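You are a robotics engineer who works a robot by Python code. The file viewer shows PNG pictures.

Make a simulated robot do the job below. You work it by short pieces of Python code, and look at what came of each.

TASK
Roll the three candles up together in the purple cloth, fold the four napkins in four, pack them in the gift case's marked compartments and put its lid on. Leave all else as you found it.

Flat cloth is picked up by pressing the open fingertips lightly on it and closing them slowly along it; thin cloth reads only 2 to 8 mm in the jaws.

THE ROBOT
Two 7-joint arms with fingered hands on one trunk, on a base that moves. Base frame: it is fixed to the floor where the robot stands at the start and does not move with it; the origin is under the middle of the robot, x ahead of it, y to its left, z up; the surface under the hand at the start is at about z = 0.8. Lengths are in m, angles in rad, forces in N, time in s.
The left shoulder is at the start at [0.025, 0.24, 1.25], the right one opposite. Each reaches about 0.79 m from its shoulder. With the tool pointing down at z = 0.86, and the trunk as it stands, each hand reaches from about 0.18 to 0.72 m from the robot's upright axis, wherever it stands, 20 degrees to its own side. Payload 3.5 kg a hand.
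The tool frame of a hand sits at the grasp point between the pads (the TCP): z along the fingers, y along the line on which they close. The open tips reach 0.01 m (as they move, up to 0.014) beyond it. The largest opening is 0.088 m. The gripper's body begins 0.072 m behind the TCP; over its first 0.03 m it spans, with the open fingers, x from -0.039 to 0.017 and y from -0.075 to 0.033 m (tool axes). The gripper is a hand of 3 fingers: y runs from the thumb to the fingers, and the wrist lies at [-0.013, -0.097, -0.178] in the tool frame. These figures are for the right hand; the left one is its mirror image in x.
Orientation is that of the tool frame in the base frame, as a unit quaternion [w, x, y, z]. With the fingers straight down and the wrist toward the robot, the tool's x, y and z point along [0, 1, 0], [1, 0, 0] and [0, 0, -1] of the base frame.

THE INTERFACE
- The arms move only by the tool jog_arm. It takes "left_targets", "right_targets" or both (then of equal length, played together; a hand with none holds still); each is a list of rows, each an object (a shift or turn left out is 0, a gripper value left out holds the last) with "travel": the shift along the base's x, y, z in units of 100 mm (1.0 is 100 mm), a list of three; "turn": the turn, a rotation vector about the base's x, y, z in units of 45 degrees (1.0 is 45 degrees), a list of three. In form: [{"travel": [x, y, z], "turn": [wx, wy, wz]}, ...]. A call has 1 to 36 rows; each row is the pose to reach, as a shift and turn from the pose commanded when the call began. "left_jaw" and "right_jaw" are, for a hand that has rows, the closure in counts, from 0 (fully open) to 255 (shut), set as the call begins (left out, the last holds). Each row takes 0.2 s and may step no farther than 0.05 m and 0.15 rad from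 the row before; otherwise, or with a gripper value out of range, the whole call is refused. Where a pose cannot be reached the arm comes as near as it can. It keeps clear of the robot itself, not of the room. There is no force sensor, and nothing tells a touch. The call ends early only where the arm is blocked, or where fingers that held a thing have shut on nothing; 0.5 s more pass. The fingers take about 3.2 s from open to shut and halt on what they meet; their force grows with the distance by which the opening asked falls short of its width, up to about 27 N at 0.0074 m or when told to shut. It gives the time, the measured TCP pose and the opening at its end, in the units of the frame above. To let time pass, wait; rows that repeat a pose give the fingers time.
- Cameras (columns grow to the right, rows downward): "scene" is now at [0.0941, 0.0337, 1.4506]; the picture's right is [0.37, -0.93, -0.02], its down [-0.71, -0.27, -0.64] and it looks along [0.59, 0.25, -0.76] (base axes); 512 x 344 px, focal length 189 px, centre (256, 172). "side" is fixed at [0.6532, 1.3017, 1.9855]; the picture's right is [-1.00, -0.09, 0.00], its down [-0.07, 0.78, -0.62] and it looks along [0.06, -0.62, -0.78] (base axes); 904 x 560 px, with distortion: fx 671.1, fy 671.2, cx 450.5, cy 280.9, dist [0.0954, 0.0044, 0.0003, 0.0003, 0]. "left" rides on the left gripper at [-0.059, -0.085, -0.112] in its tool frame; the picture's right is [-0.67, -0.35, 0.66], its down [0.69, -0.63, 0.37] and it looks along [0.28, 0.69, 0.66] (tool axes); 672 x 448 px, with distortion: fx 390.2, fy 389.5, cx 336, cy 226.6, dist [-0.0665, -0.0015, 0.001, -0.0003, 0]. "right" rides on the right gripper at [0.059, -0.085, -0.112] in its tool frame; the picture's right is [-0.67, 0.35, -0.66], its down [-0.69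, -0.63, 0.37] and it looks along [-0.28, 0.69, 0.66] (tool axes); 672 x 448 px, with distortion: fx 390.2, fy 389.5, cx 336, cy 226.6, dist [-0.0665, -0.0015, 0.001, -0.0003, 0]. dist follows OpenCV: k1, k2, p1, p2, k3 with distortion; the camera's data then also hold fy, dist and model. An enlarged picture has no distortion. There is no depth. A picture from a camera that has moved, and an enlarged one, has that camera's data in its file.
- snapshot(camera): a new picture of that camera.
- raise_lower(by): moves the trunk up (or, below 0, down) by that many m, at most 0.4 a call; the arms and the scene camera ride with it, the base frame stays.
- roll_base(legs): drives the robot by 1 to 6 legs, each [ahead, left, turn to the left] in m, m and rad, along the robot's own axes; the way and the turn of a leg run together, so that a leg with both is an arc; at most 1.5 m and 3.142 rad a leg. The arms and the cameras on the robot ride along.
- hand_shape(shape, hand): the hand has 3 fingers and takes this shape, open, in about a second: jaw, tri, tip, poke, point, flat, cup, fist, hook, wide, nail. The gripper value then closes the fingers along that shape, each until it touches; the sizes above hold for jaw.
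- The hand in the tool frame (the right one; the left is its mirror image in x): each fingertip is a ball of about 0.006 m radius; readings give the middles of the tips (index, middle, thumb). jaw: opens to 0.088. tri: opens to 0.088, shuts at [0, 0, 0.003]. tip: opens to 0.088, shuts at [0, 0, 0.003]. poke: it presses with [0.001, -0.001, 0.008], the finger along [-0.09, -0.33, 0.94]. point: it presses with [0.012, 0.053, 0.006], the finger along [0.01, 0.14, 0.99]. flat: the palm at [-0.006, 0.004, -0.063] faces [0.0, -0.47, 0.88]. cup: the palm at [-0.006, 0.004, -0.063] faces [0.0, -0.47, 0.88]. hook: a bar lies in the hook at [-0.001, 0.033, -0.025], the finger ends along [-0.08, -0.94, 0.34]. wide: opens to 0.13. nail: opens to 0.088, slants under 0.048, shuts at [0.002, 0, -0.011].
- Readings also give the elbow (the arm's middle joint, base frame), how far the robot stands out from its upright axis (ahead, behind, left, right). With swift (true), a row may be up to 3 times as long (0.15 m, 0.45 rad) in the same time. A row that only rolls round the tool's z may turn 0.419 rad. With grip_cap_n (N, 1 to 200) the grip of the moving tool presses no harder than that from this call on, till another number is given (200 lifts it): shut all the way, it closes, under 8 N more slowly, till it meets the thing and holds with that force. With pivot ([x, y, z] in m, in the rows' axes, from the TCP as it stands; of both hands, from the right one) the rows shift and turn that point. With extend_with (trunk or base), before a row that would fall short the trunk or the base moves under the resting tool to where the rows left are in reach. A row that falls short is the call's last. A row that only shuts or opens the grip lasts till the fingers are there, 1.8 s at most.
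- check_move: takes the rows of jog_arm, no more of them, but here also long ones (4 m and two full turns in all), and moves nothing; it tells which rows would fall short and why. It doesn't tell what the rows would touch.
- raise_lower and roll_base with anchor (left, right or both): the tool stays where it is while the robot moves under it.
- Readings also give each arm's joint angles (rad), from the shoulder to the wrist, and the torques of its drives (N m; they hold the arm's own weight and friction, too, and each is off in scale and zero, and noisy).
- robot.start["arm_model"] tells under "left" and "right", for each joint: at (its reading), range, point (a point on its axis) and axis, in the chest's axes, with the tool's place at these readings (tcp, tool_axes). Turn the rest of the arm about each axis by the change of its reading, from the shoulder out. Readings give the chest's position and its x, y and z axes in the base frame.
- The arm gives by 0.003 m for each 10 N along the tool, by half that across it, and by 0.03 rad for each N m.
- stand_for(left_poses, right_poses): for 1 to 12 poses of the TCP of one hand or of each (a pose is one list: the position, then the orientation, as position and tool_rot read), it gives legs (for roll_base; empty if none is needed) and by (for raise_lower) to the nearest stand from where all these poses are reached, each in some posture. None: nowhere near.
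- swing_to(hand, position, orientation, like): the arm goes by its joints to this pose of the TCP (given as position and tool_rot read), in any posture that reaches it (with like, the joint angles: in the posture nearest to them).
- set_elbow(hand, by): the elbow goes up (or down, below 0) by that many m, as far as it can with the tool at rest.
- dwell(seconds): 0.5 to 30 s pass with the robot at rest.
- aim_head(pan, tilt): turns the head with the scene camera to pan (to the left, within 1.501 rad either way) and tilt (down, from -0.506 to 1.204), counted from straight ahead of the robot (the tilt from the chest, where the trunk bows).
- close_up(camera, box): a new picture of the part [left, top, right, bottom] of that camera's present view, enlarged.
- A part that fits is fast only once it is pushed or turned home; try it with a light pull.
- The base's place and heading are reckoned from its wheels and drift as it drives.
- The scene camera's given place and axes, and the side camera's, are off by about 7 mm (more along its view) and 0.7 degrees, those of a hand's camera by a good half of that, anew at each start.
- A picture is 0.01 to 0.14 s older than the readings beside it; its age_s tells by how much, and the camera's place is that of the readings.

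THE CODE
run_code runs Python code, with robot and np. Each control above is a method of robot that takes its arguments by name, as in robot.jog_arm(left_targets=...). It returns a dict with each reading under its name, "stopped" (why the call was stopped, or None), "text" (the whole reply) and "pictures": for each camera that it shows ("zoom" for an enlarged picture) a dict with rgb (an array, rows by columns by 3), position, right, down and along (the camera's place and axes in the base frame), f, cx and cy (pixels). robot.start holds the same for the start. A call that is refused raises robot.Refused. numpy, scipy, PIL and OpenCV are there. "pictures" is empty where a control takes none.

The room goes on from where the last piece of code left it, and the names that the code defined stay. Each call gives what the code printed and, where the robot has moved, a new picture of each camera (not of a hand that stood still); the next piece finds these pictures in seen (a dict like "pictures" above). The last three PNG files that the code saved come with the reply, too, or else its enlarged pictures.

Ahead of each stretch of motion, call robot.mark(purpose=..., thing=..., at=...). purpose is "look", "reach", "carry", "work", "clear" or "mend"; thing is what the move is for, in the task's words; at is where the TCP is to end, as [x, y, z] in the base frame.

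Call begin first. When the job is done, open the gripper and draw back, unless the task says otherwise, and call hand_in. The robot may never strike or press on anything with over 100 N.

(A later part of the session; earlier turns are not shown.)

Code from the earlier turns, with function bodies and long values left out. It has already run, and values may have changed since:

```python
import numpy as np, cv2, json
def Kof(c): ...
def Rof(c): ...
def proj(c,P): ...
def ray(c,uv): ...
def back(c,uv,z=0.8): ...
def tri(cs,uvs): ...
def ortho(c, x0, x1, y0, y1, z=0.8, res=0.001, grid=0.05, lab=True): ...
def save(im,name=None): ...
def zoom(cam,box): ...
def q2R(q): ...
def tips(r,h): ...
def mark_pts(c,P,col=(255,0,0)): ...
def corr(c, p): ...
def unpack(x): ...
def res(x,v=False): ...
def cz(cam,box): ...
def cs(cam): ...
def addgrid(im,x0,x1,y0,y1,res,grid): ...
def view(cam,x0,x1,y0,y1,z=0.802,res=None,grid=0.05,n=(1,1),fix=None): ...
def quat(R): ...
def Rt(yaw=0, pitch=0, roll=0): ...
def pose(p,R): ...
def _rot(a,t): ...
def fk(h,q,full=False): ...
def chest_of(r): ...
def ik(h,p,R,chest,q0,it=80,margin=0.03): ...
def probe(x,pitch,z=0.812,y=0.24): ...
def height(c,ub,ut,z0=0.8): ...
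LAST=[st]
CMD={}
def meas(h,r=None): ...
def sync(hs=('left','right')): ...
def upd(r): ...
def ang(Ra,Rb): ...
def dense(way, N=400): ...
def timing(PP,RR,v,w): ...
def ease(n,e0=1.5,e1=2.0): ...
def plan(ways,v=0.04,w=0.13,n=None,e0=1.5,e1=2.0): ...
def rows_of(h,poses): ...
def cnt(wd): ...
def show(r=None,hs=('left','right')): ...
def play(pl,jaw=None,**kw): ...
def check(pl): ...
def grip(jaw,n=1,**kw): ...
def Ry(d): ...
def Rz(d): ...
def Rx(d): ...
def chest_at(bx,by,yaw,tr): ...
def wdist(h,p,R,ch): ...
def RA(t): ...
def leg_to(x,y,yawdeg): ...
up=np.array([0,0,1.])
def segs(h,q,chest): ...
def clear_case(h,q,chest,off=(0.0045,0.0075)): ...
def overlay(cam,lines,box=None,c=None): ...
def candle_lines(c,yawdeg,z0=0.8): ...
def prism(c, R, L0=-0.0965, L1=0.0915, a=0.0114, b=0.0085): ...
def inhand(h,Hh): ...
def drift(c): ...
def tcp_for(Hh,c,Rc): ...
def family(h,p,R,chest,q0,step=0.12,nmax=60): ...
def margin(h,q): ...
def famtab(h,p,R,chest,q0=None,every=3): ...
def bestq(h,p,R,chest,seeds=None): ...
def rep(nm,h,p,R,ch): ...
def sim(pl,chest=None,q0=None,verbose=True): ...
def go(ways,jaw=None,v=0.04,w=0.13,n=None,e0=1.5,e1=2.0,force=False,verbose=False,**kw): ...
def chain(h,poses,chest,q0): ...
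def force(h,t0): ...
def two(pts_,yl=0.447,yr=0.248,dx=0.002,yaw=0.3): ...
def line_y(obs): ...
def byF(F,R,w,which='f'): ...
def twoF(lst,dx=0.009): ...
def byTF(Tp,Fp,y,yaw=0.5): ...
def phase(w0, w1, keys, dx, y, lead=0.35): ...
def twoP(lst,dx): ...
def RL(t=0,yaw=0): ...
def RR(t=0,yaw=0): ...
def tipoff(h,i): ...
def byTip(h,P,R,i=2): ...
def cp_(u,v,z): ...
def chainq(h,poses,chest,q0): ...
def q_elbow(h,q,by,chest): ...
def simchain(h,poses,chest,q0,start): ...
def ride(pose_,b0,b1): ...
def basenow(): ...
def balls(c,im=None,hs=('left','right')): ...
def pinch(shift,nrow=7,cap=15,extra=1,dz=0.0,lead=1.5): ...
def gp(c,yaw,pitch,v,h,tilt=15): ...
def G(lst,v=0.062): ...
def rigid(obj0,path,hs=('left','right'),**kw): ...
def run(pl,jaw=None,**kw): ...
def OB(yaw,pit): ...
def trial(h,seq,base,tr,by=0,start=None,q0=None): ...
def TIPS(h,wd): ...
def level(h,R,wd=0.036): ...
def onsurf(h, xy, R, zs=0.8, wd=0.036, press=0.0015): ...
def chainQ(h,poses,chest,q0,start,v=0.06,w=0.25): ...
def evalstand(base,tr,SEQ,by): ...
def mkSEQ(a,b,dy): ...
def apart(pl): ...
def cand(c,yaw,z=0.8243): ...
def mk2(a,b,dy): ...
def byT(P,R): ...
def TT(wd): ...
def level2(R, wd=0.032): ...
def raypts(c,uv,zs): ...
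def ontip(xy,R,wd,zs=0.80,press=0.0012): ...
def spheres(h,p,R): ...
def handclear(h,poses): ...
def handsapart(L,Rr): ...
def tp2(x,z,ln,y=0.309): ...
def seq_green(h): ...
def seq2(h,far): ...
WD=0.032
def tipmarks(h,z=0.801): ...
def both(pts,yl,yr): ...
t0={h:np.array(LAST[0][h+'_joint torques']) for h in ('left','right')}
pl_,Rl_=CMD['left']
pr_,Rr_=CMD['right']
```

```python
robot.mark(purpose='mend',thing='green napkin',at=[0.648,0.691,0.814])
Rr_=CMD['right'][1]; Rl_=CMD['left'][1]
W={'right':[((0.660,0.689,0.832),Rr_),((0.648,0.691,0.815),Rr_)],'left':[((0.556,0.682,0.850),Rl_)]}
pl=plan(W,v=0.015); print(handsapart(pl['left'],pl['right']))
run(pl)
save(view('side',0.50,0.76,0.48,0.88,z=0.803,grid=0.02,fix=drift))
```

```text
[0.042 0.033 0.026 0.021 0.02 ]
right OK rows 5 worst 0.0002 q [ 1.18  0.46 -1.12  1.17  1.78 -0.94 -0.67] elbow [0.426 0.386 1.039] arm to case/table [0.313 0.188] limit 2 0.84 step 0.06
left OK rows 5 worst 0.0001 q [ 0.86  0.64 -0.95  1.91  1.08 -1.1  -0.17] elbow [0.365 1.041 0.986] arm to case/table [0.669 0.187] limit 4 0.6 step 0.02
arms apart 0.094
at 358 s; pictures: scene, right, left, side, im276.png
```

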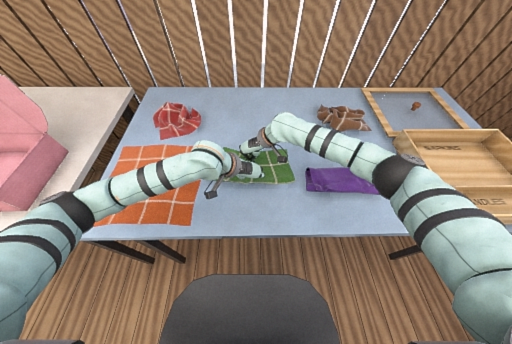

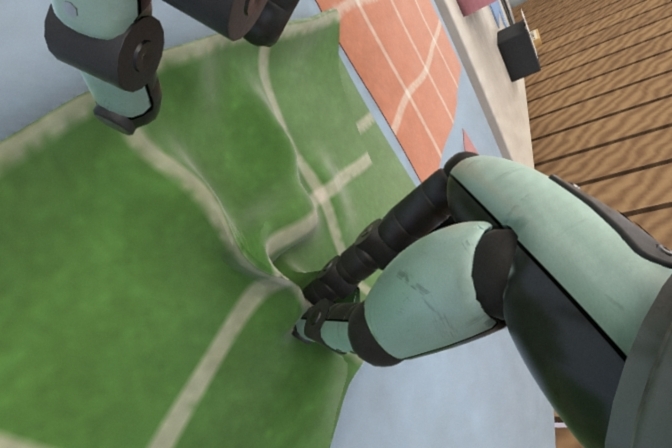

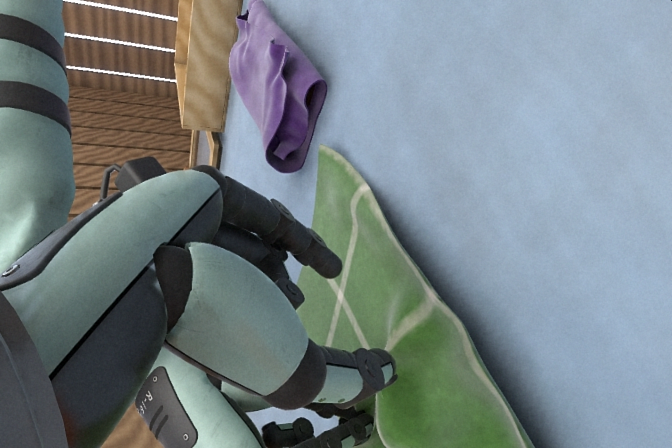

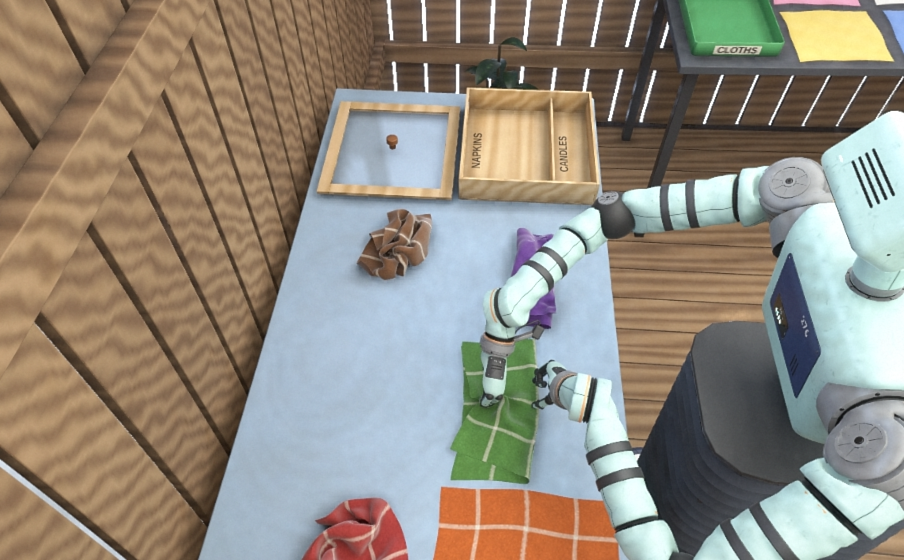

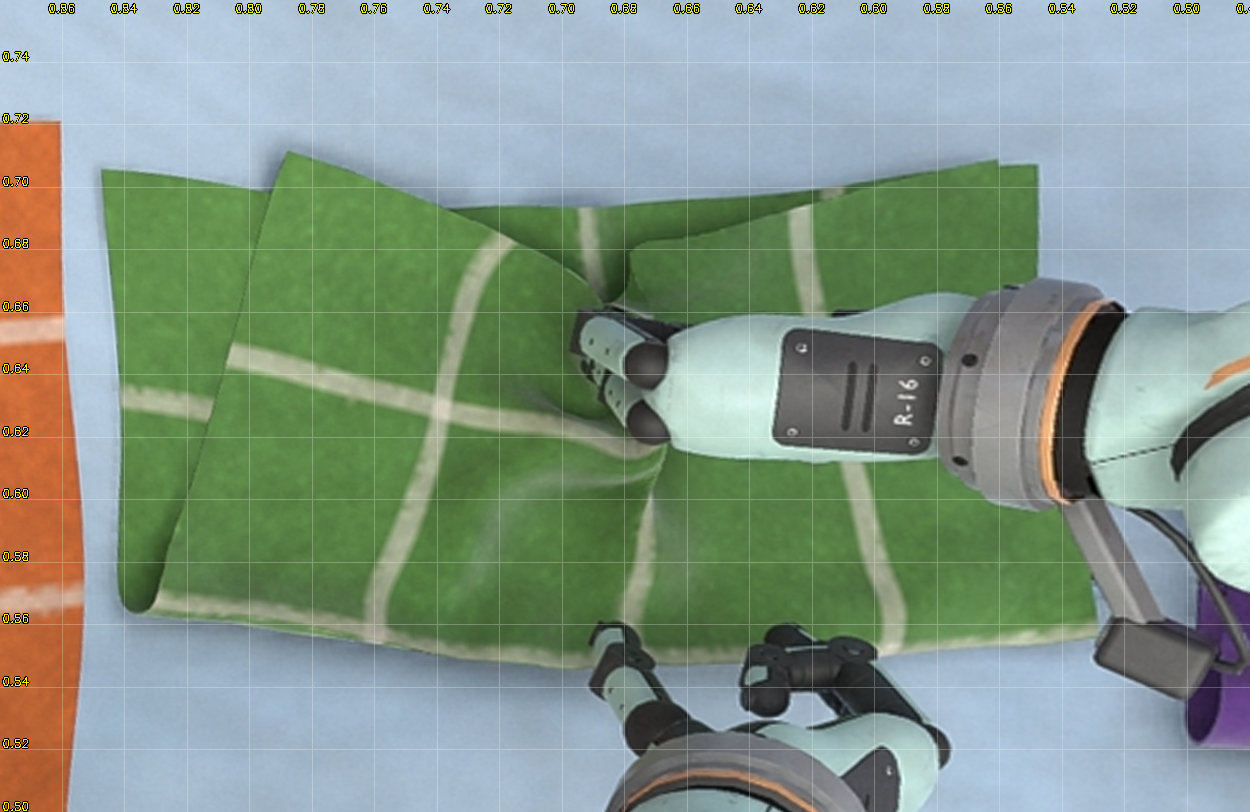

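```python
robot.mark(purpose='mend',thing='green napkin',at=[0.66,0.692,0.835])
p_,R_=CMD['right']
go({'right':[(np.array([0.648,0.692,0.8100]),R_)]},v=0.01)
grip({'right':0.034},n=4)
RR3=level2(RR(-12,-20))
go({'right':[(np.array([0.650,0.692,0.828]),R_),(np.array([0.672,0.695,0.836]),RR3)]},v=0.02)
show()
save(view('side',0.50,0.76,0.48,0.88,z=0.803,grid=0.02,fix=drift))
save(view('right',0.62,0.73,0.60,0.78,z=0.803,grid=0.01))
```

```text
left p [0.5558 0.6816 0.8501] err mm [-0.2 -0.4  0.1] ang 0.1 w 0.0392 elb [0.364, 1.041, 0.987] q [0.864, 0.637, -0.948, 1.916, 1.084, -1.112, -0.154]
right p [0.6723 0.6956 0.836 ] err mm [0.3 0.6 0. ] ang 0.1 w 0.0331 elb [0.435, 0.39, 1.066] q [1.279, 0.485, -1.227, 1.241, 1.45, -0.855, -0.058]
t 362.9 base [0.0863, 0.6721, -0.005] chest [0.0991, 0.6775, 1.1603] [0.9916, -0.0019, -0.1296] trunk [-0.237, 0.217]
at 363 s; pictures: scene, right, side, im277.png, im278.png
```

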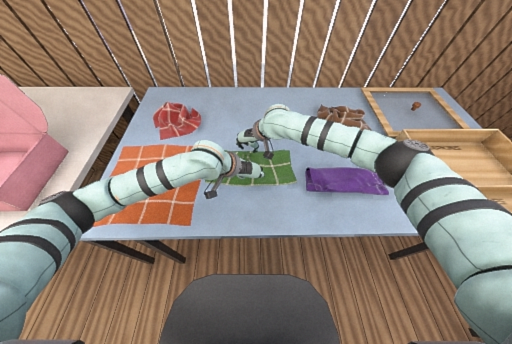

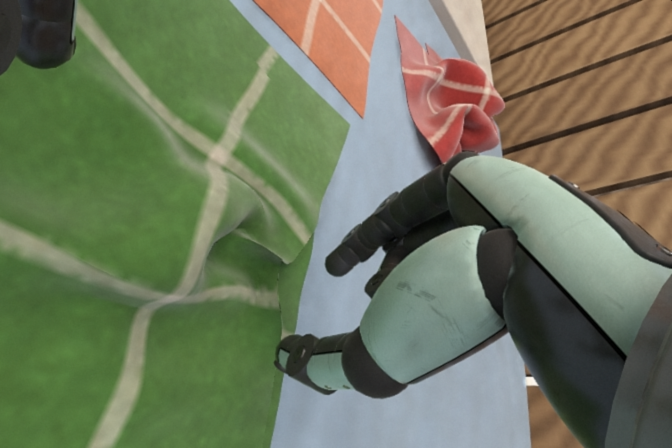

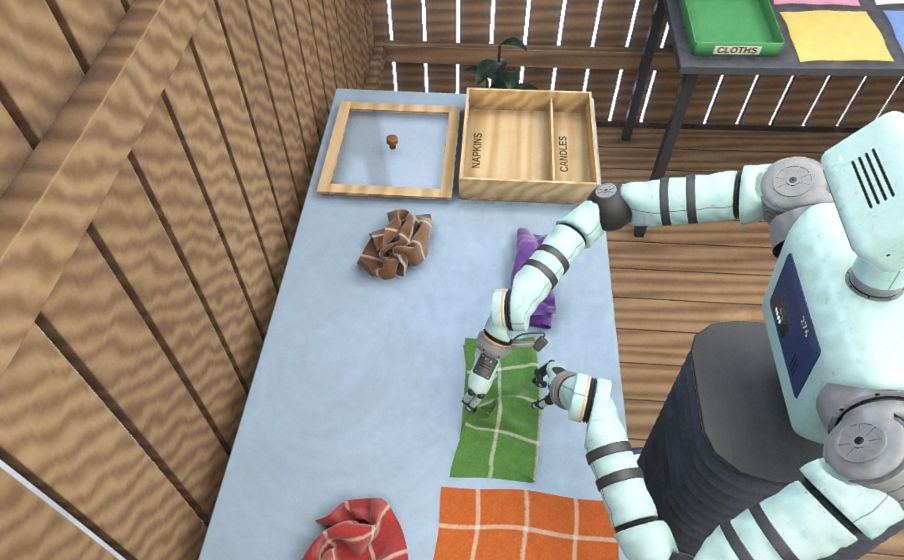

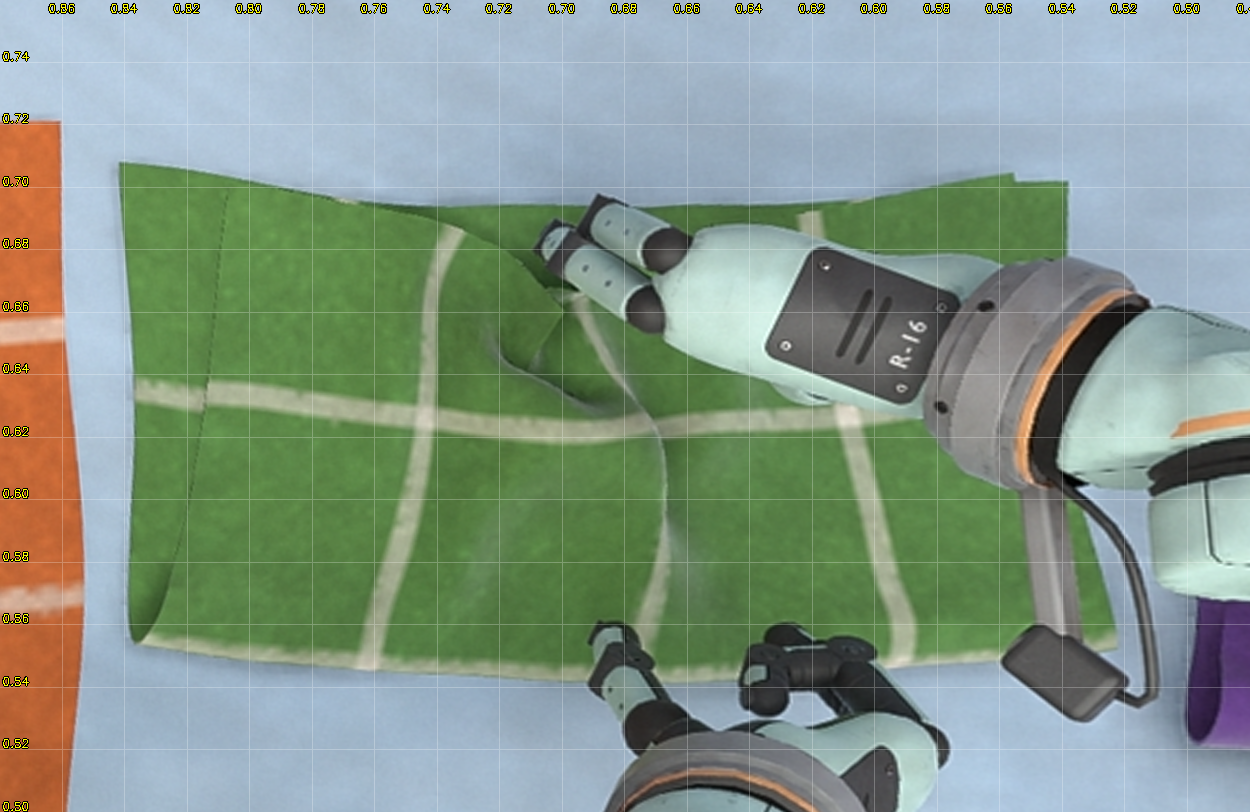

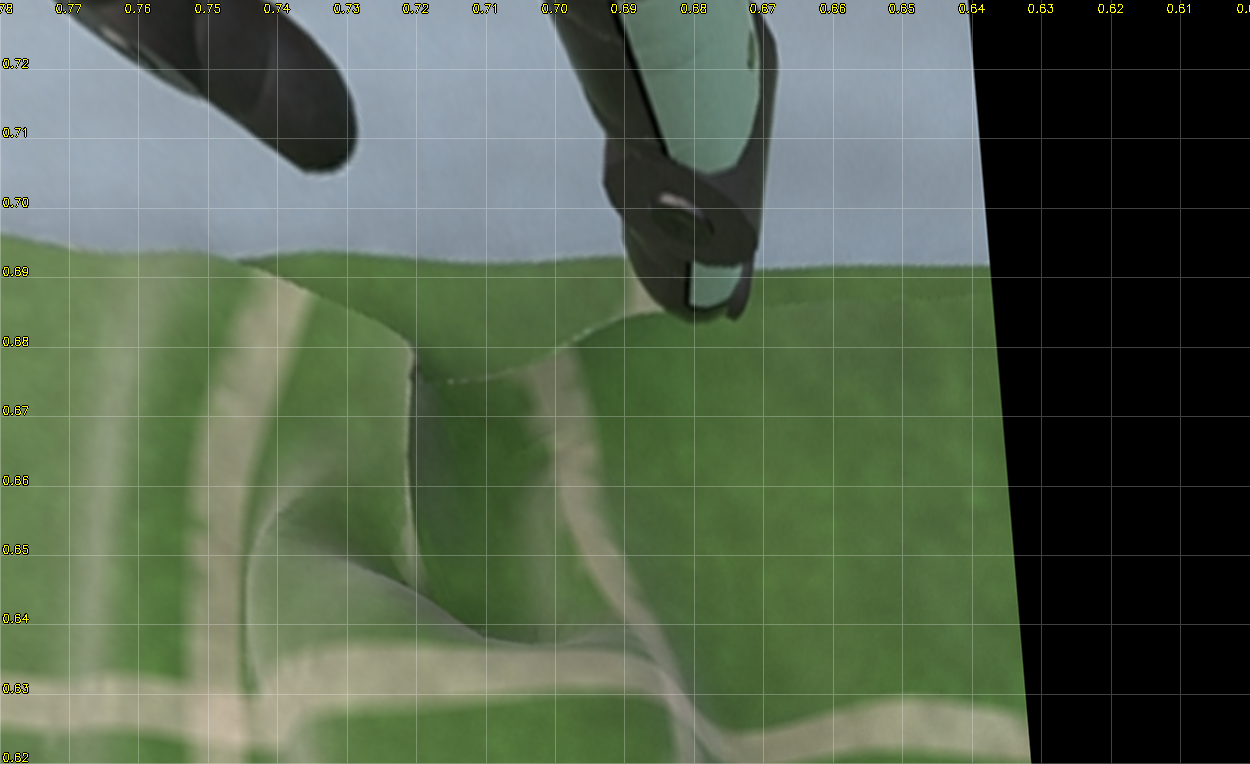

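```python
RR3=Rz(-23)@Rx(0.8)@level2(RR(-12))
RL3=level2(RL(-25))
PL=ontip((0.559,0.680),RL3,WD,zs=0.800,press=0.0022)[0]; PR=ontip((0.6765,0.688),RR3,WD,zs=0.801,press=0.0018)[0]
robot.mark(purpose='reach',thing='green napkin',at=list(map(float,PR)))
t0={h:np.array(LAST[0][h+'_joint torques']) for h in ('left','right')}
W={'left':[(PL+up*0.015,RL3),(PL,RL3)],'right':[(PR+up*0.012,RR3),(PR,RR3)]}
pl=plan(W,v=0.013); print(handsapart(pl['left'],pl['right']).min())
run(pl,jaw={'left':WD,'right':WD})
def contact(hs=('left','right')):
    for h in hs: print(h,force(h,t0[h]).round(1),tips(LAST[0],h)[[0,2]].tolist(),(meas(h)[0]-CMD[h][0]).round(4),LAST[0][h+'_grip_width'])
contact()
save(cz('right',[200,200,440,400])['rgb'])
```

```text
0.005
left OK rows 5 worst 0.0002 q [ 0.83  0.6  -0.98  1.79  1.09 -1.01 -0.26] elbow [0.359 1.031 0.973] arm to case/table [0.662 0.173] limit 4 0.62 step 0.04
right OK rows 5 worst 0.0001 q [ 1.23  0.46 -1.24  1.18  1.38 -0.78 -0.05] elbow [0.432 0.393 1.049] arm to case/table [0.324 0.183] limit 2 0.86 step 0.03
arms apart 0.063
left [-1.2  2.3  6.6] [[0.5574896859469727, 0.6578795015901799, 0.8079207732137246], [0.5588649780136862, 0.7015856785735015, 0.808331461944763]] [-0.0015 -0.0007  0.0022] 0.0324
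right [-2.7 -3.6  6.4] [[0.6840733706549382, 0.7082944241602389, 0.8090770792144063], [0.6672833513841095, 0.6669703650256961, 0.8083861454042525]] [-0.0009 -0.0001  0.0018] 0.0331
at 364 s; pictures: scene, right, left, side, im279.png
```

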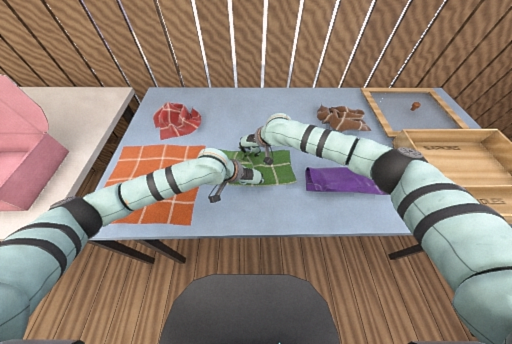

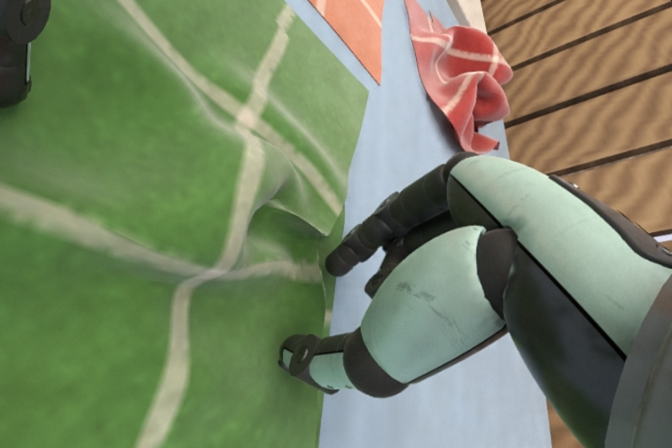

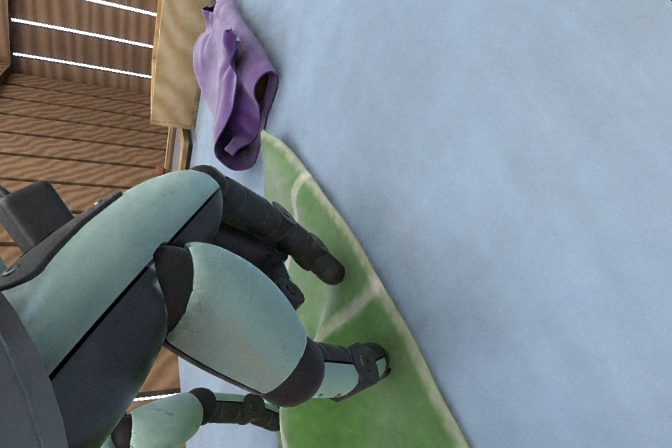

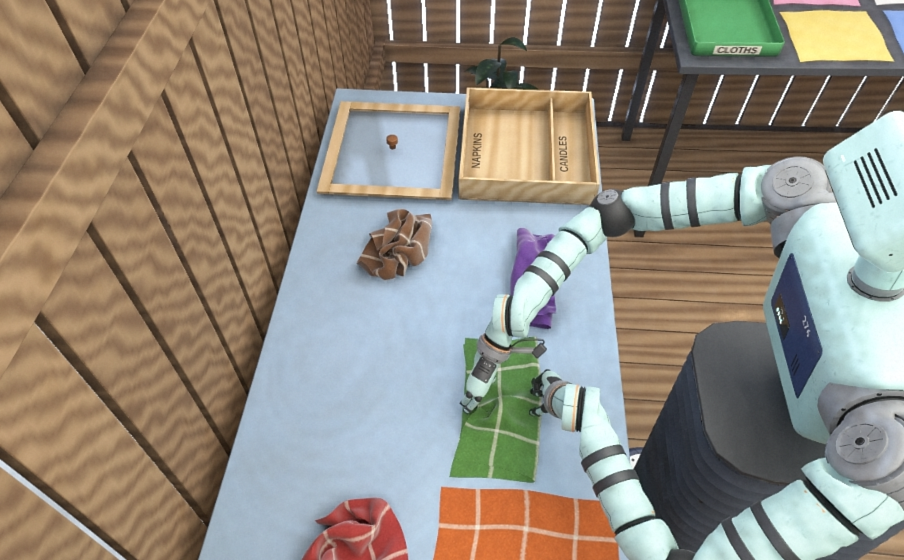

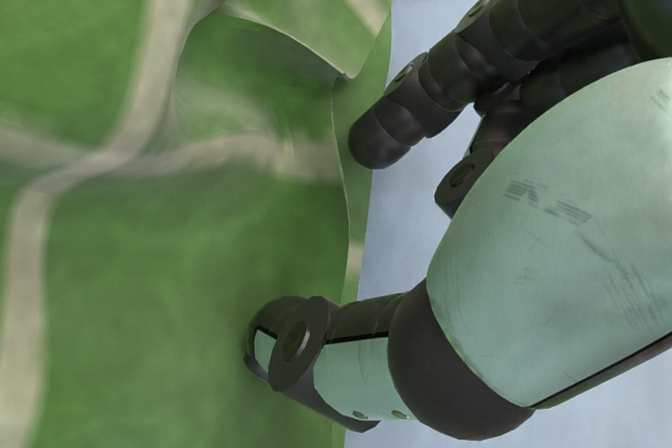

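```python
RR3=Rz(-23)@Rx(-1.2)@level2(RR(-12)); PR=ontip((0.6768,0.688),RR3,WD,zs=0.801,press=0.0020)[0]
play({'right':[(PR,RR3)]})
contact()
d=RR3[:,1].copy(); d[2]=0; d/=np.linalg.norm(d)
pinch({'left':np.zeros(3),'right':-d*0.014},nrow=6,extra=1)
show()
for h in t0: print(LAST[0][h+'_fingertips'])
save(view('side',0.50,0.76,0.48,0.88,z=0.803,grid=0.02,fix=drift))
save(cz('right',[200,200,440,400])['rgb'])
```

```text
left [-0.1 -0.3  5.7] [[0.5575896859469727, 0.6578795015901799, 0.8081207732137247], [0.558927458173965, 0.7020719816103549, 0.8071853187064802]] [-0.0014 -0.0007  0.0024] 0.0324
right [ 0.2 -1.   4.3] [[0.6847806008772588, 0.708705716186275, 0.8082435096353424], [0.6671749465092203, 0.6682694719942384, 0.8081382009692859]] [-0.0005  0.0003  0.0019] 0.0328
left p [0.5565 0.6781 0.8106] err mm [-1.3 -1.3  3. ] ang 0.3 w 0.0 elb [0.358, 1.032, 0.974] q [0.834, 0.597, -0.983, 1.798, 1.087, -1.018, -0.244]
right p [0.67   0.6762 0.8115] err mm [-1.   0.3  2.5] ang 0.4 w 0.0 elb [0.429, 0.382, 1.054] q [1.232, 0.499, -1.241, 1.243, 1.37, -0.829, 0.002]
t 367.0 base [0.0863, 0.672, -0.005] chest [0.0969, 0.6772, 1.1604] [0.9918, -0.0019, -0.1275] trunk [-0.237, 0.217]
[[-0.001, 0.0062, 0.0037], [0.0064, -0.0033, -0.0387], [0.0014, -0.0049, 0.0041]]
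[[0.0015, 0.0063, 0.0038], [-0.0071, -0.0025, -0.0385], [-0.0005, -0.007, 0.0031]]
at 368 s; pictures: scene, right, left, side, im280.png, im281.png
```

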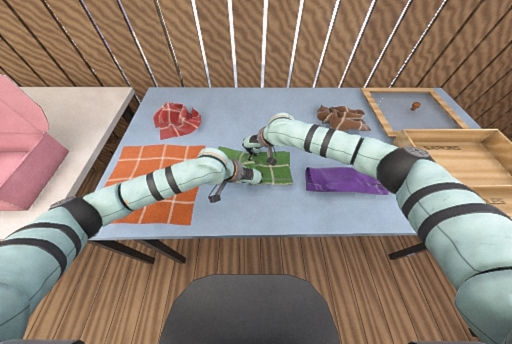

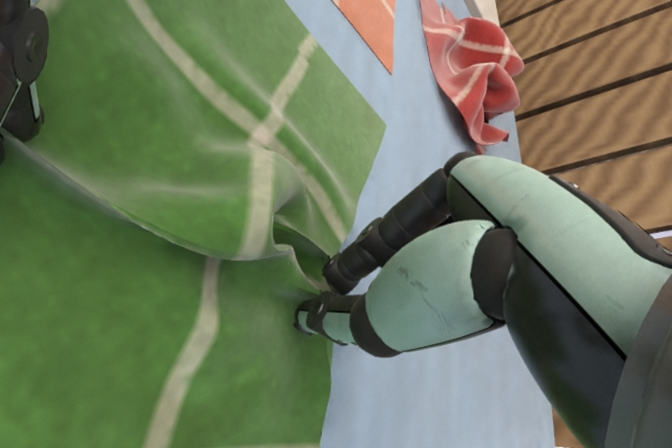

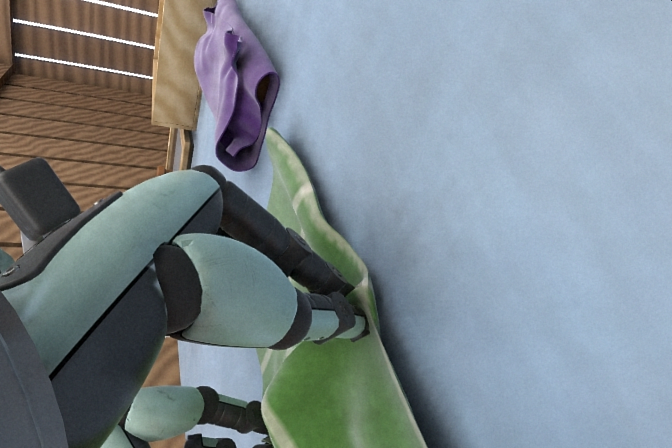

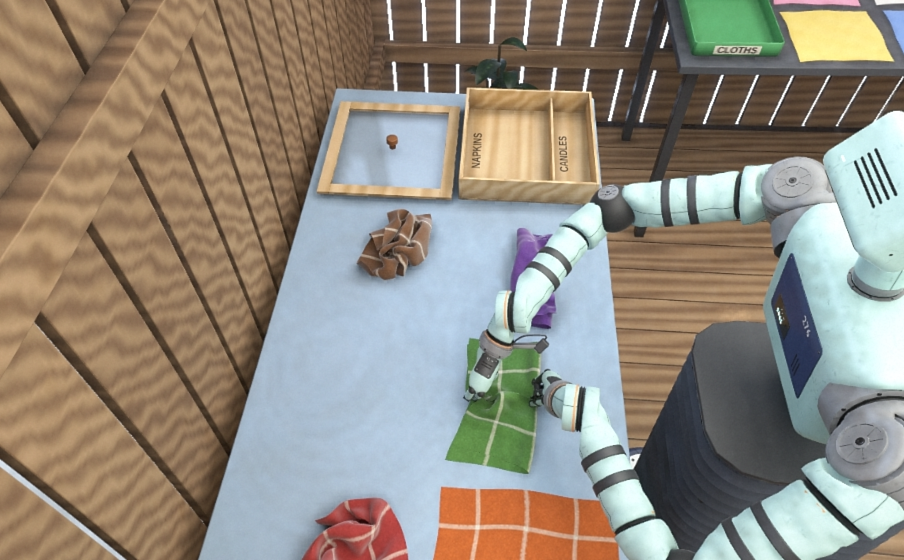

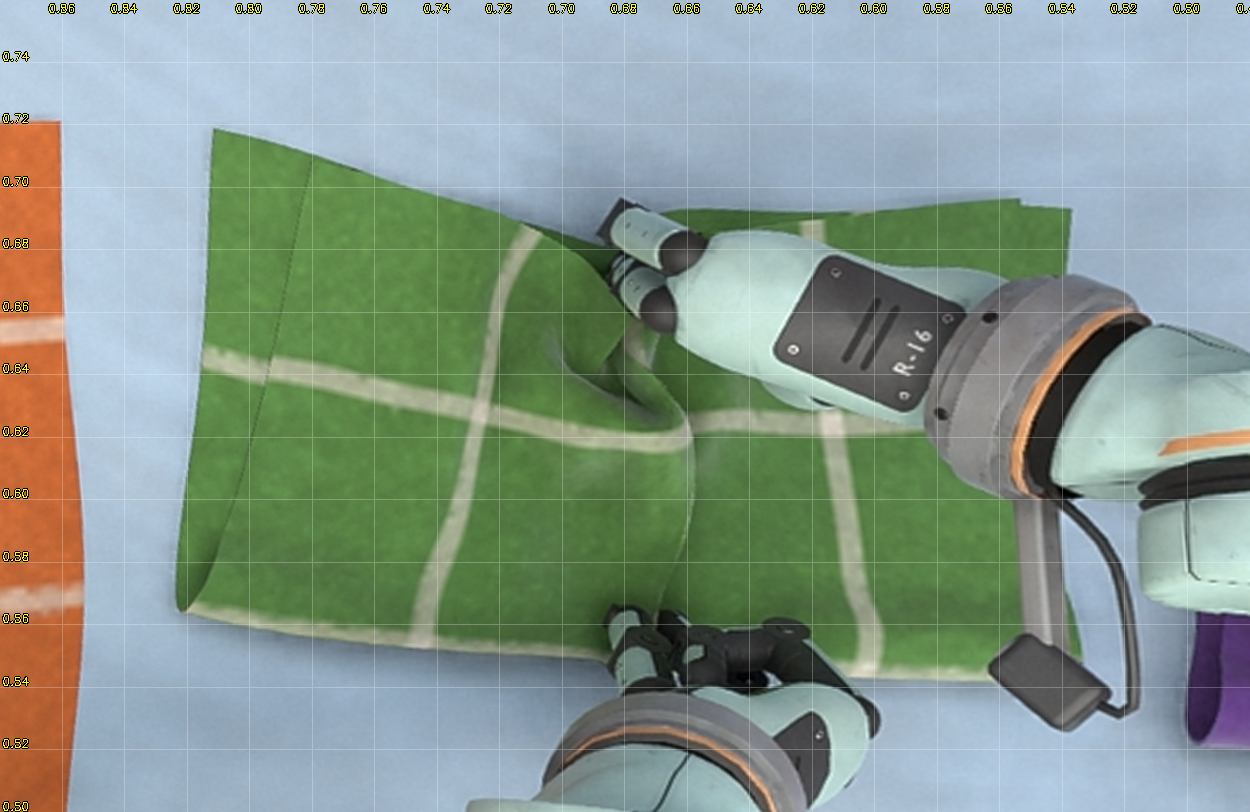

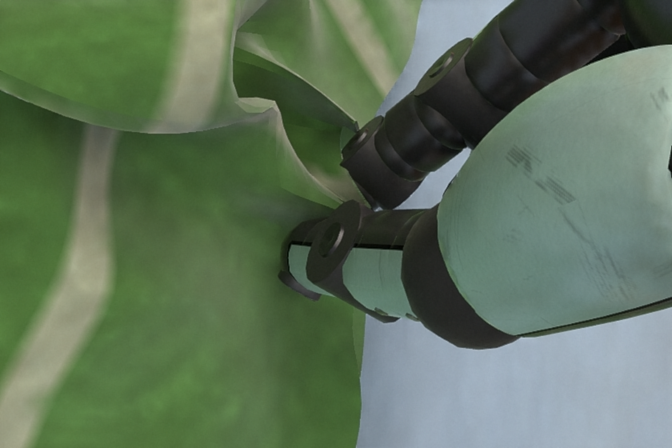

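```python
robot.mark(purpose='work',thing='green napkin',at=[0.672,0.677,0.86])
go({'left':[((0.558,0.678,0.86),RL(-25))],'right':[((0.673,0.677,0.86),RR(-12,-10))]},v=0.02)
show()
for h in t0: print(LAST[0][h+'_fingertips'])
save(cz('side',[420,310,600,500])['rgb'])
```

```text
left p [0.5577 0.6778 0.8603] err mm [-0.3 -0.2  0.3] ang 0.2 w 0.0 elb [0.374, 1.036, 0.996] q [0.909, 0.628, -0.939, 1.892, 1.182, -1.159, -0.136]
right p [0.6729 0.6768 0.8605] err mm [-0.1 -0.2  0.5] ang 0.2 w 0.0 elb [0.436, 0.376, 1.077] q [1.29, 0.539, -1.164, 1.241, 1.695, -0.953, -0.358]
t 369.0 base [0.0863, 0.6721, -0.005] chest [0.099, 0.6774, 1.1606] [0.9916, -0.0019, -0.1293] trunk [-0.237, 0.217]
[[-0.0014, 0.0048, 0.0045], [0.0068, -0.0017, -0.0492], [0.0022, -0.0049, 0.0042]]
[[0.0012, 0.0046, 0.0039], [-0.0064, -0.0021, -0.0501], [-0.0005, -0.007, 0.0031]]
at 369 s; pictures: scene, right, left, side, im282.png
```

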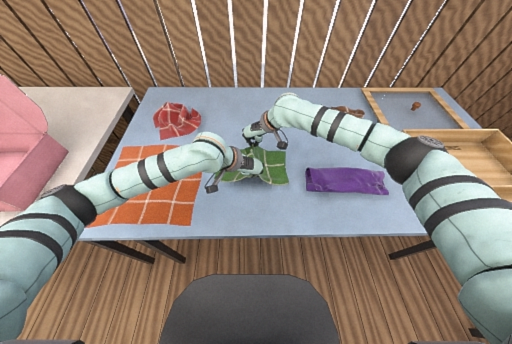

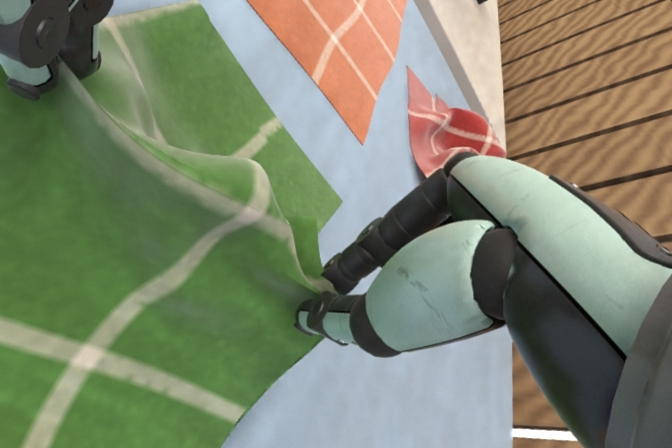

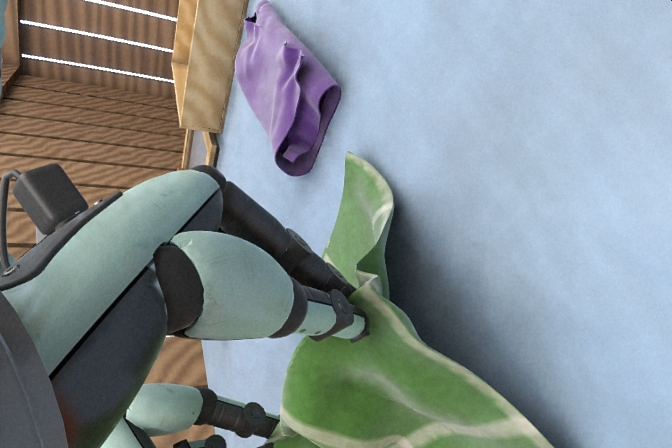

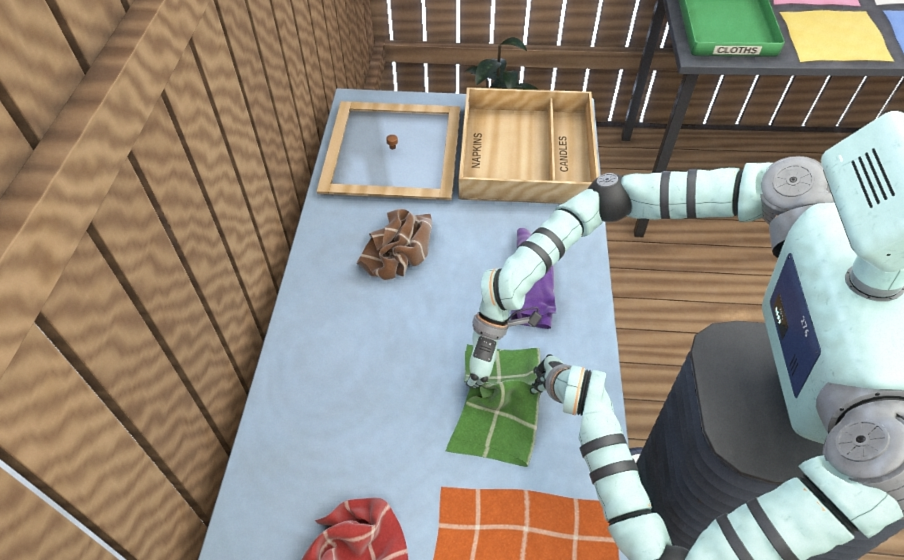

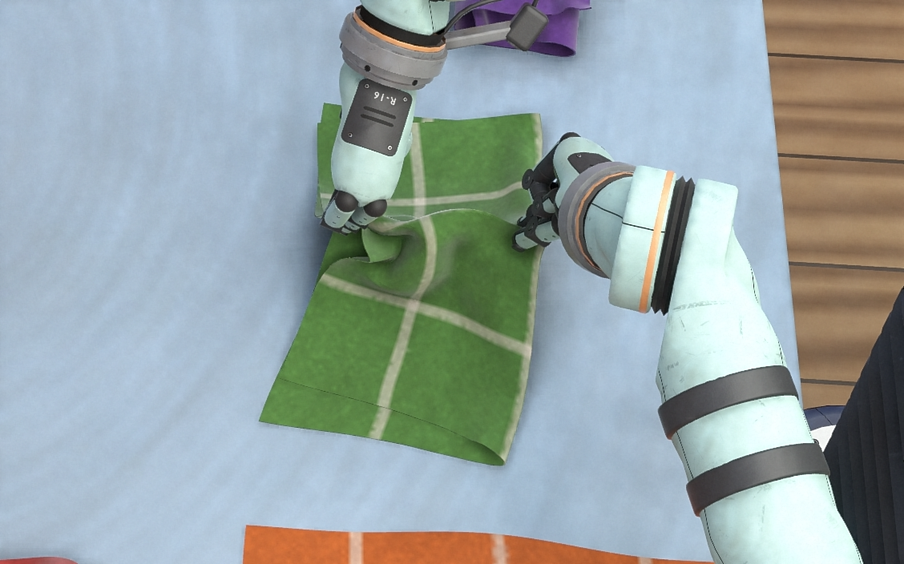

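```python
robot.mark(purpose='work',thing='green napkin',at=[0.680,0.677,0.968])
go({'left':[((0.559,0.678,0.968),RL(-25))],'right':[((0.680,0.677,0.968),RR(-12,-5))]},v=0.035)
show()
save(cz('side',[420,280,600,470])['rgb'])
save(cz('scene',[190,100,320,210])['rgb'])
```

```text
left p [0.5586 0.6771 0.9685] err mm [-0.4 -0.9  0.5] ang 0.2 w 0.0 elb [0.41, 1.04, 1.063] q [1.136, 0.712, -0.876, 2.002, 1.435, -1.333, 0.049]
right p [0.6796 0.6767 0.9683] err mm [-0.4 -0.3  0.3] ang 0.3 w 0.0 elb [0.447, 0.372, 1.131] q [1.447, 0.602, -1.079, 1.271, 1.927, -1.182, -0.358]
t 370.5 base [0.0863, 0.6721, -0.005] chest [0.0993, 0.6774, 1.1605] [0.9916, -0.0019, -0.1295] trunk [-0.237, 0.217]
at 371 s; pictures: scene, right, left, side, im283.png, im284.png
```

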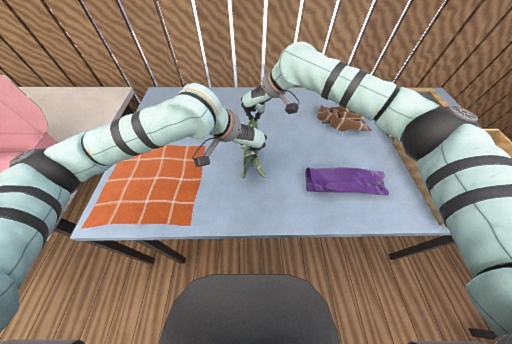

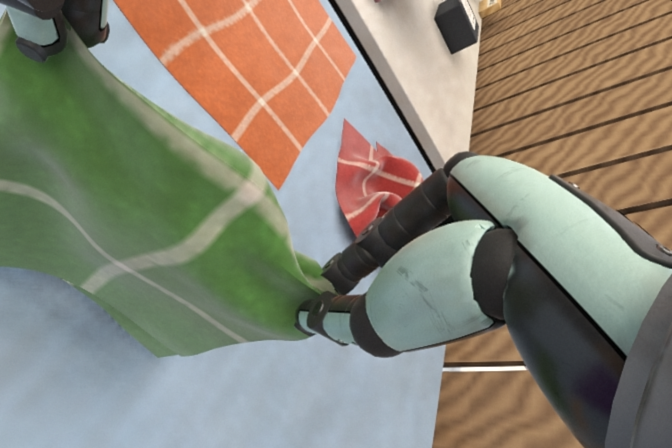

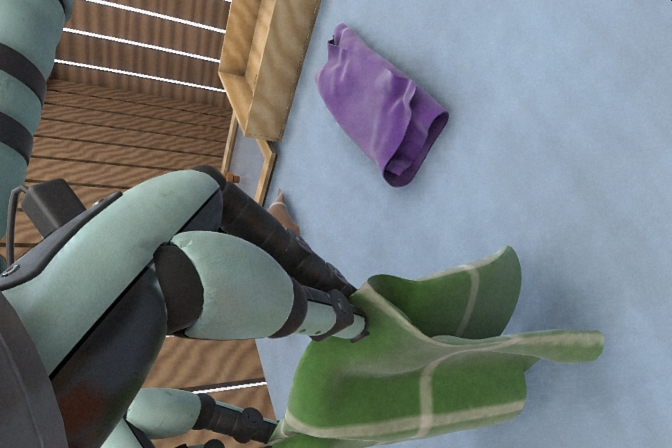

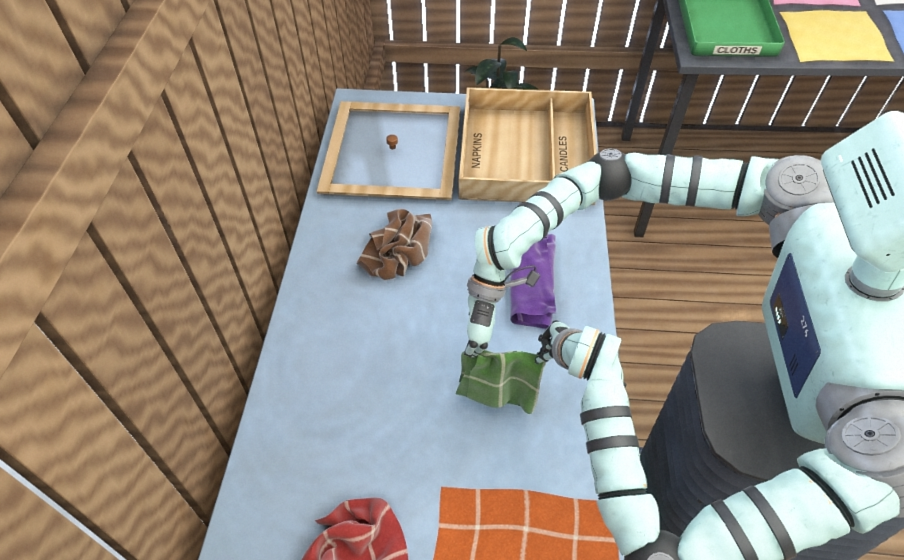

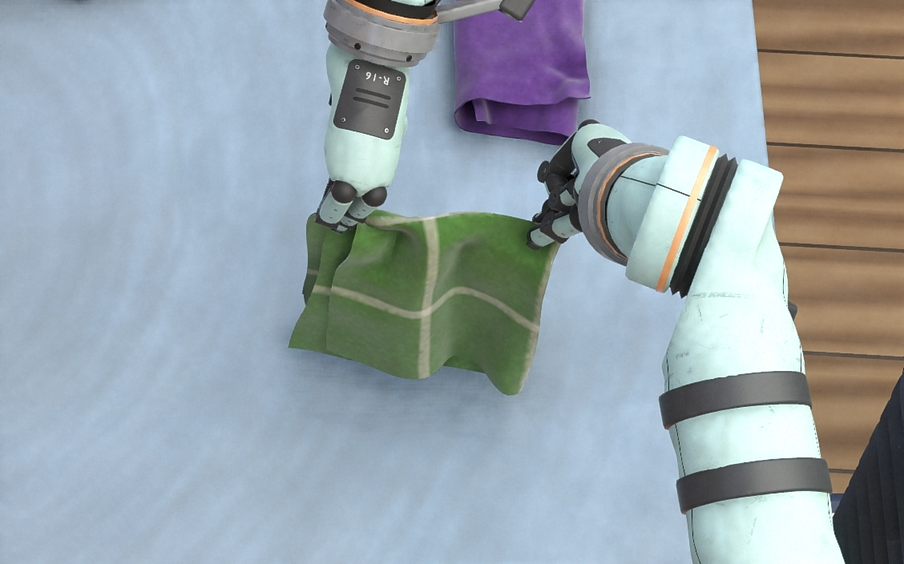

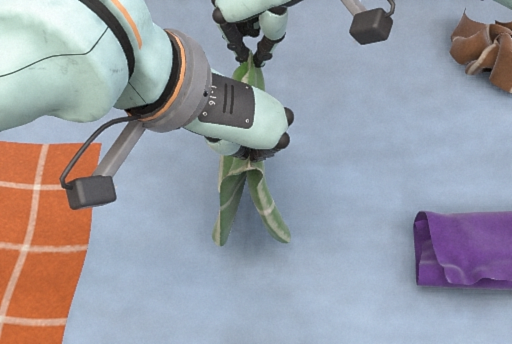

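```python
ch=chest_of(LAST[0])
def lay2(y0,y1,roll,xl=0.559,d=0.126,tl=-25,tr=-12,yawr=-5,dx=0):
    s=np.sign(y1-y0); o={}
    for h,x,R in (('left',xl,RL(tl)),('right',xl+d,RR(tr,yawr))):
        f=lambda a,z,r:(np.array([x+dx*a,y0+(y1-y0)*a,z]),Rx(-s*r)@R)
        o[h]=[f(0,0.968,0),f(0.28,0.935,roll*0.3),f(0.58,0.878,roll*0.6),f(0.82,0.838,roll*0.9),f(1,0.820,roll)]
    return o
for nm,a in (('right',(0.73,0.53,20)),('right',(0.73,0.53,28)),('left',(0.53,0.72,15)),('left',(0.53,0.72,25)),('left',(0.50,0.69,25))):
    W=lay2(*a); print(nm,a,handsapart(W['left'],W['right']).min())
    for h in W:
        r=chainQ(h,W[h],ch,LAST[0][h+'_joint angles'],CMD[h]); print('   ',h,'%.3f %.2f q%d cl%.2f q6 %.2f'%(r['worst'],r['mg'],r['j'],r['cl'],r['q6']),handclear(h,W[h]))
```

```text
right (0.73, 0.53, 20) 0.052
    left 0.000 0.46 q2 cl0.21 q6 1.31 (np.float64(0.349), np.float64(0.028))
    right 0.000 0.57 q5 cl0.15 q6 1.02 (np.float64(0.226), np.float64(0.031))
right (0.73, 0.53, 28) 0.052
    left 0.000 0.38 q2 cl0.21 q6 1.31 (np.float64(0.346), np.float64(0.022))
    right 0.000 0.43 q5 cl0.13 q6 1.01 (np.float64(0.203), np.float64(0.025))
left (0.53, 0.72, 15) 0.052
    left 0.000 0.55 q4 cl0.16 q6 0.62 (np.float64(0.384), np.float64(0.032))
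    right 0.000 0.58 q2 cl0.21 q6 1.12 (np.float64(0.356), np.float64(0.034))
left (0.53, 0.72, 25) 0.052
    left 0.000 0.55 q4 cl0.13 q6 0.40 (np.float64(0.384), np.float64(0.024))
    right 0.000 0.44 q2 cl0.22 q6 1.19 (np.float64(0.356), np.float64(0.027))
left (0.5, 0.69, 25) 0.052
    left 0.000 0.55 q4 cl0.13 q6 0.33 (np.float64(0.356), np.float64(0.024))
    right 0.000 0.58 q2 cl0.22 q6 1.19 (np.float64(0.331), np.float64(0.027))
at 371 s; pictures: none, as the robot has not moved
```

```python
W=lay2(0.545,0.735,25)
robot.mark(purpose='work',thing='green napkin',at=list(map(float,W['right'][-1][0])))
go({h:W[h][:1] for h in W},v=0.035)
go({h:W[h][1:] for h in W},v=0.028,verbose=True)
show()
save(view('side',0.50,0.76,0.48,0.88,z=0.803,grid=0.02,fix=drift))
save(view('scene',0.50,0.76,0.48,0.88,z=0.803,grid=0.02))
```

```text
left OK rows 11 worst 0.0001 q [ 0.63  0.82 -0.88  1.78  1.73 -0.48 -1.09] elbow [0.303 1.101 0.978] arm to case/table [0.589 0.13 ] limit 4 0.62 step 0.23
right OK rows 11 worst 0.0002 q [ 1.52 -0.09 -1.27  0.29  1.76 -1.21 -0.6 ] elbow [0.418 0.573 1.092] arm to case/table [0.309 0.22 ] limit 4 0.26 step 0.22
arms apart 0.109
left p [0.5587 0.7346 0.82  ] err mm [-0.3 -0.4  0. ] ang 0.2 w 0.0 elb [0.301, 1.101, 0.976] q [0.627, 0.815, -0.871, 1.782, 1.695, -0.487, -1.054]
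right p [0.6863 0.7366 0.8193] err mm [ 1.3  1.6 -0.7] ang 0.3 w 0.0 elb [0.417, 0.573, 1.093] q [1.517, -0.087, -1.248, 0.305, 1.738, -1.218, -0.592]
t 375.8 base [0.0863, 0.6721, -0.005] chest [0.0984, 0.6788, 1.1614] [0.9918, -0.002, -0.1281] trunk [-0.237, 0.217]
at 376 s; pictures: scene, right, left, side, im285.png, im286.png
```

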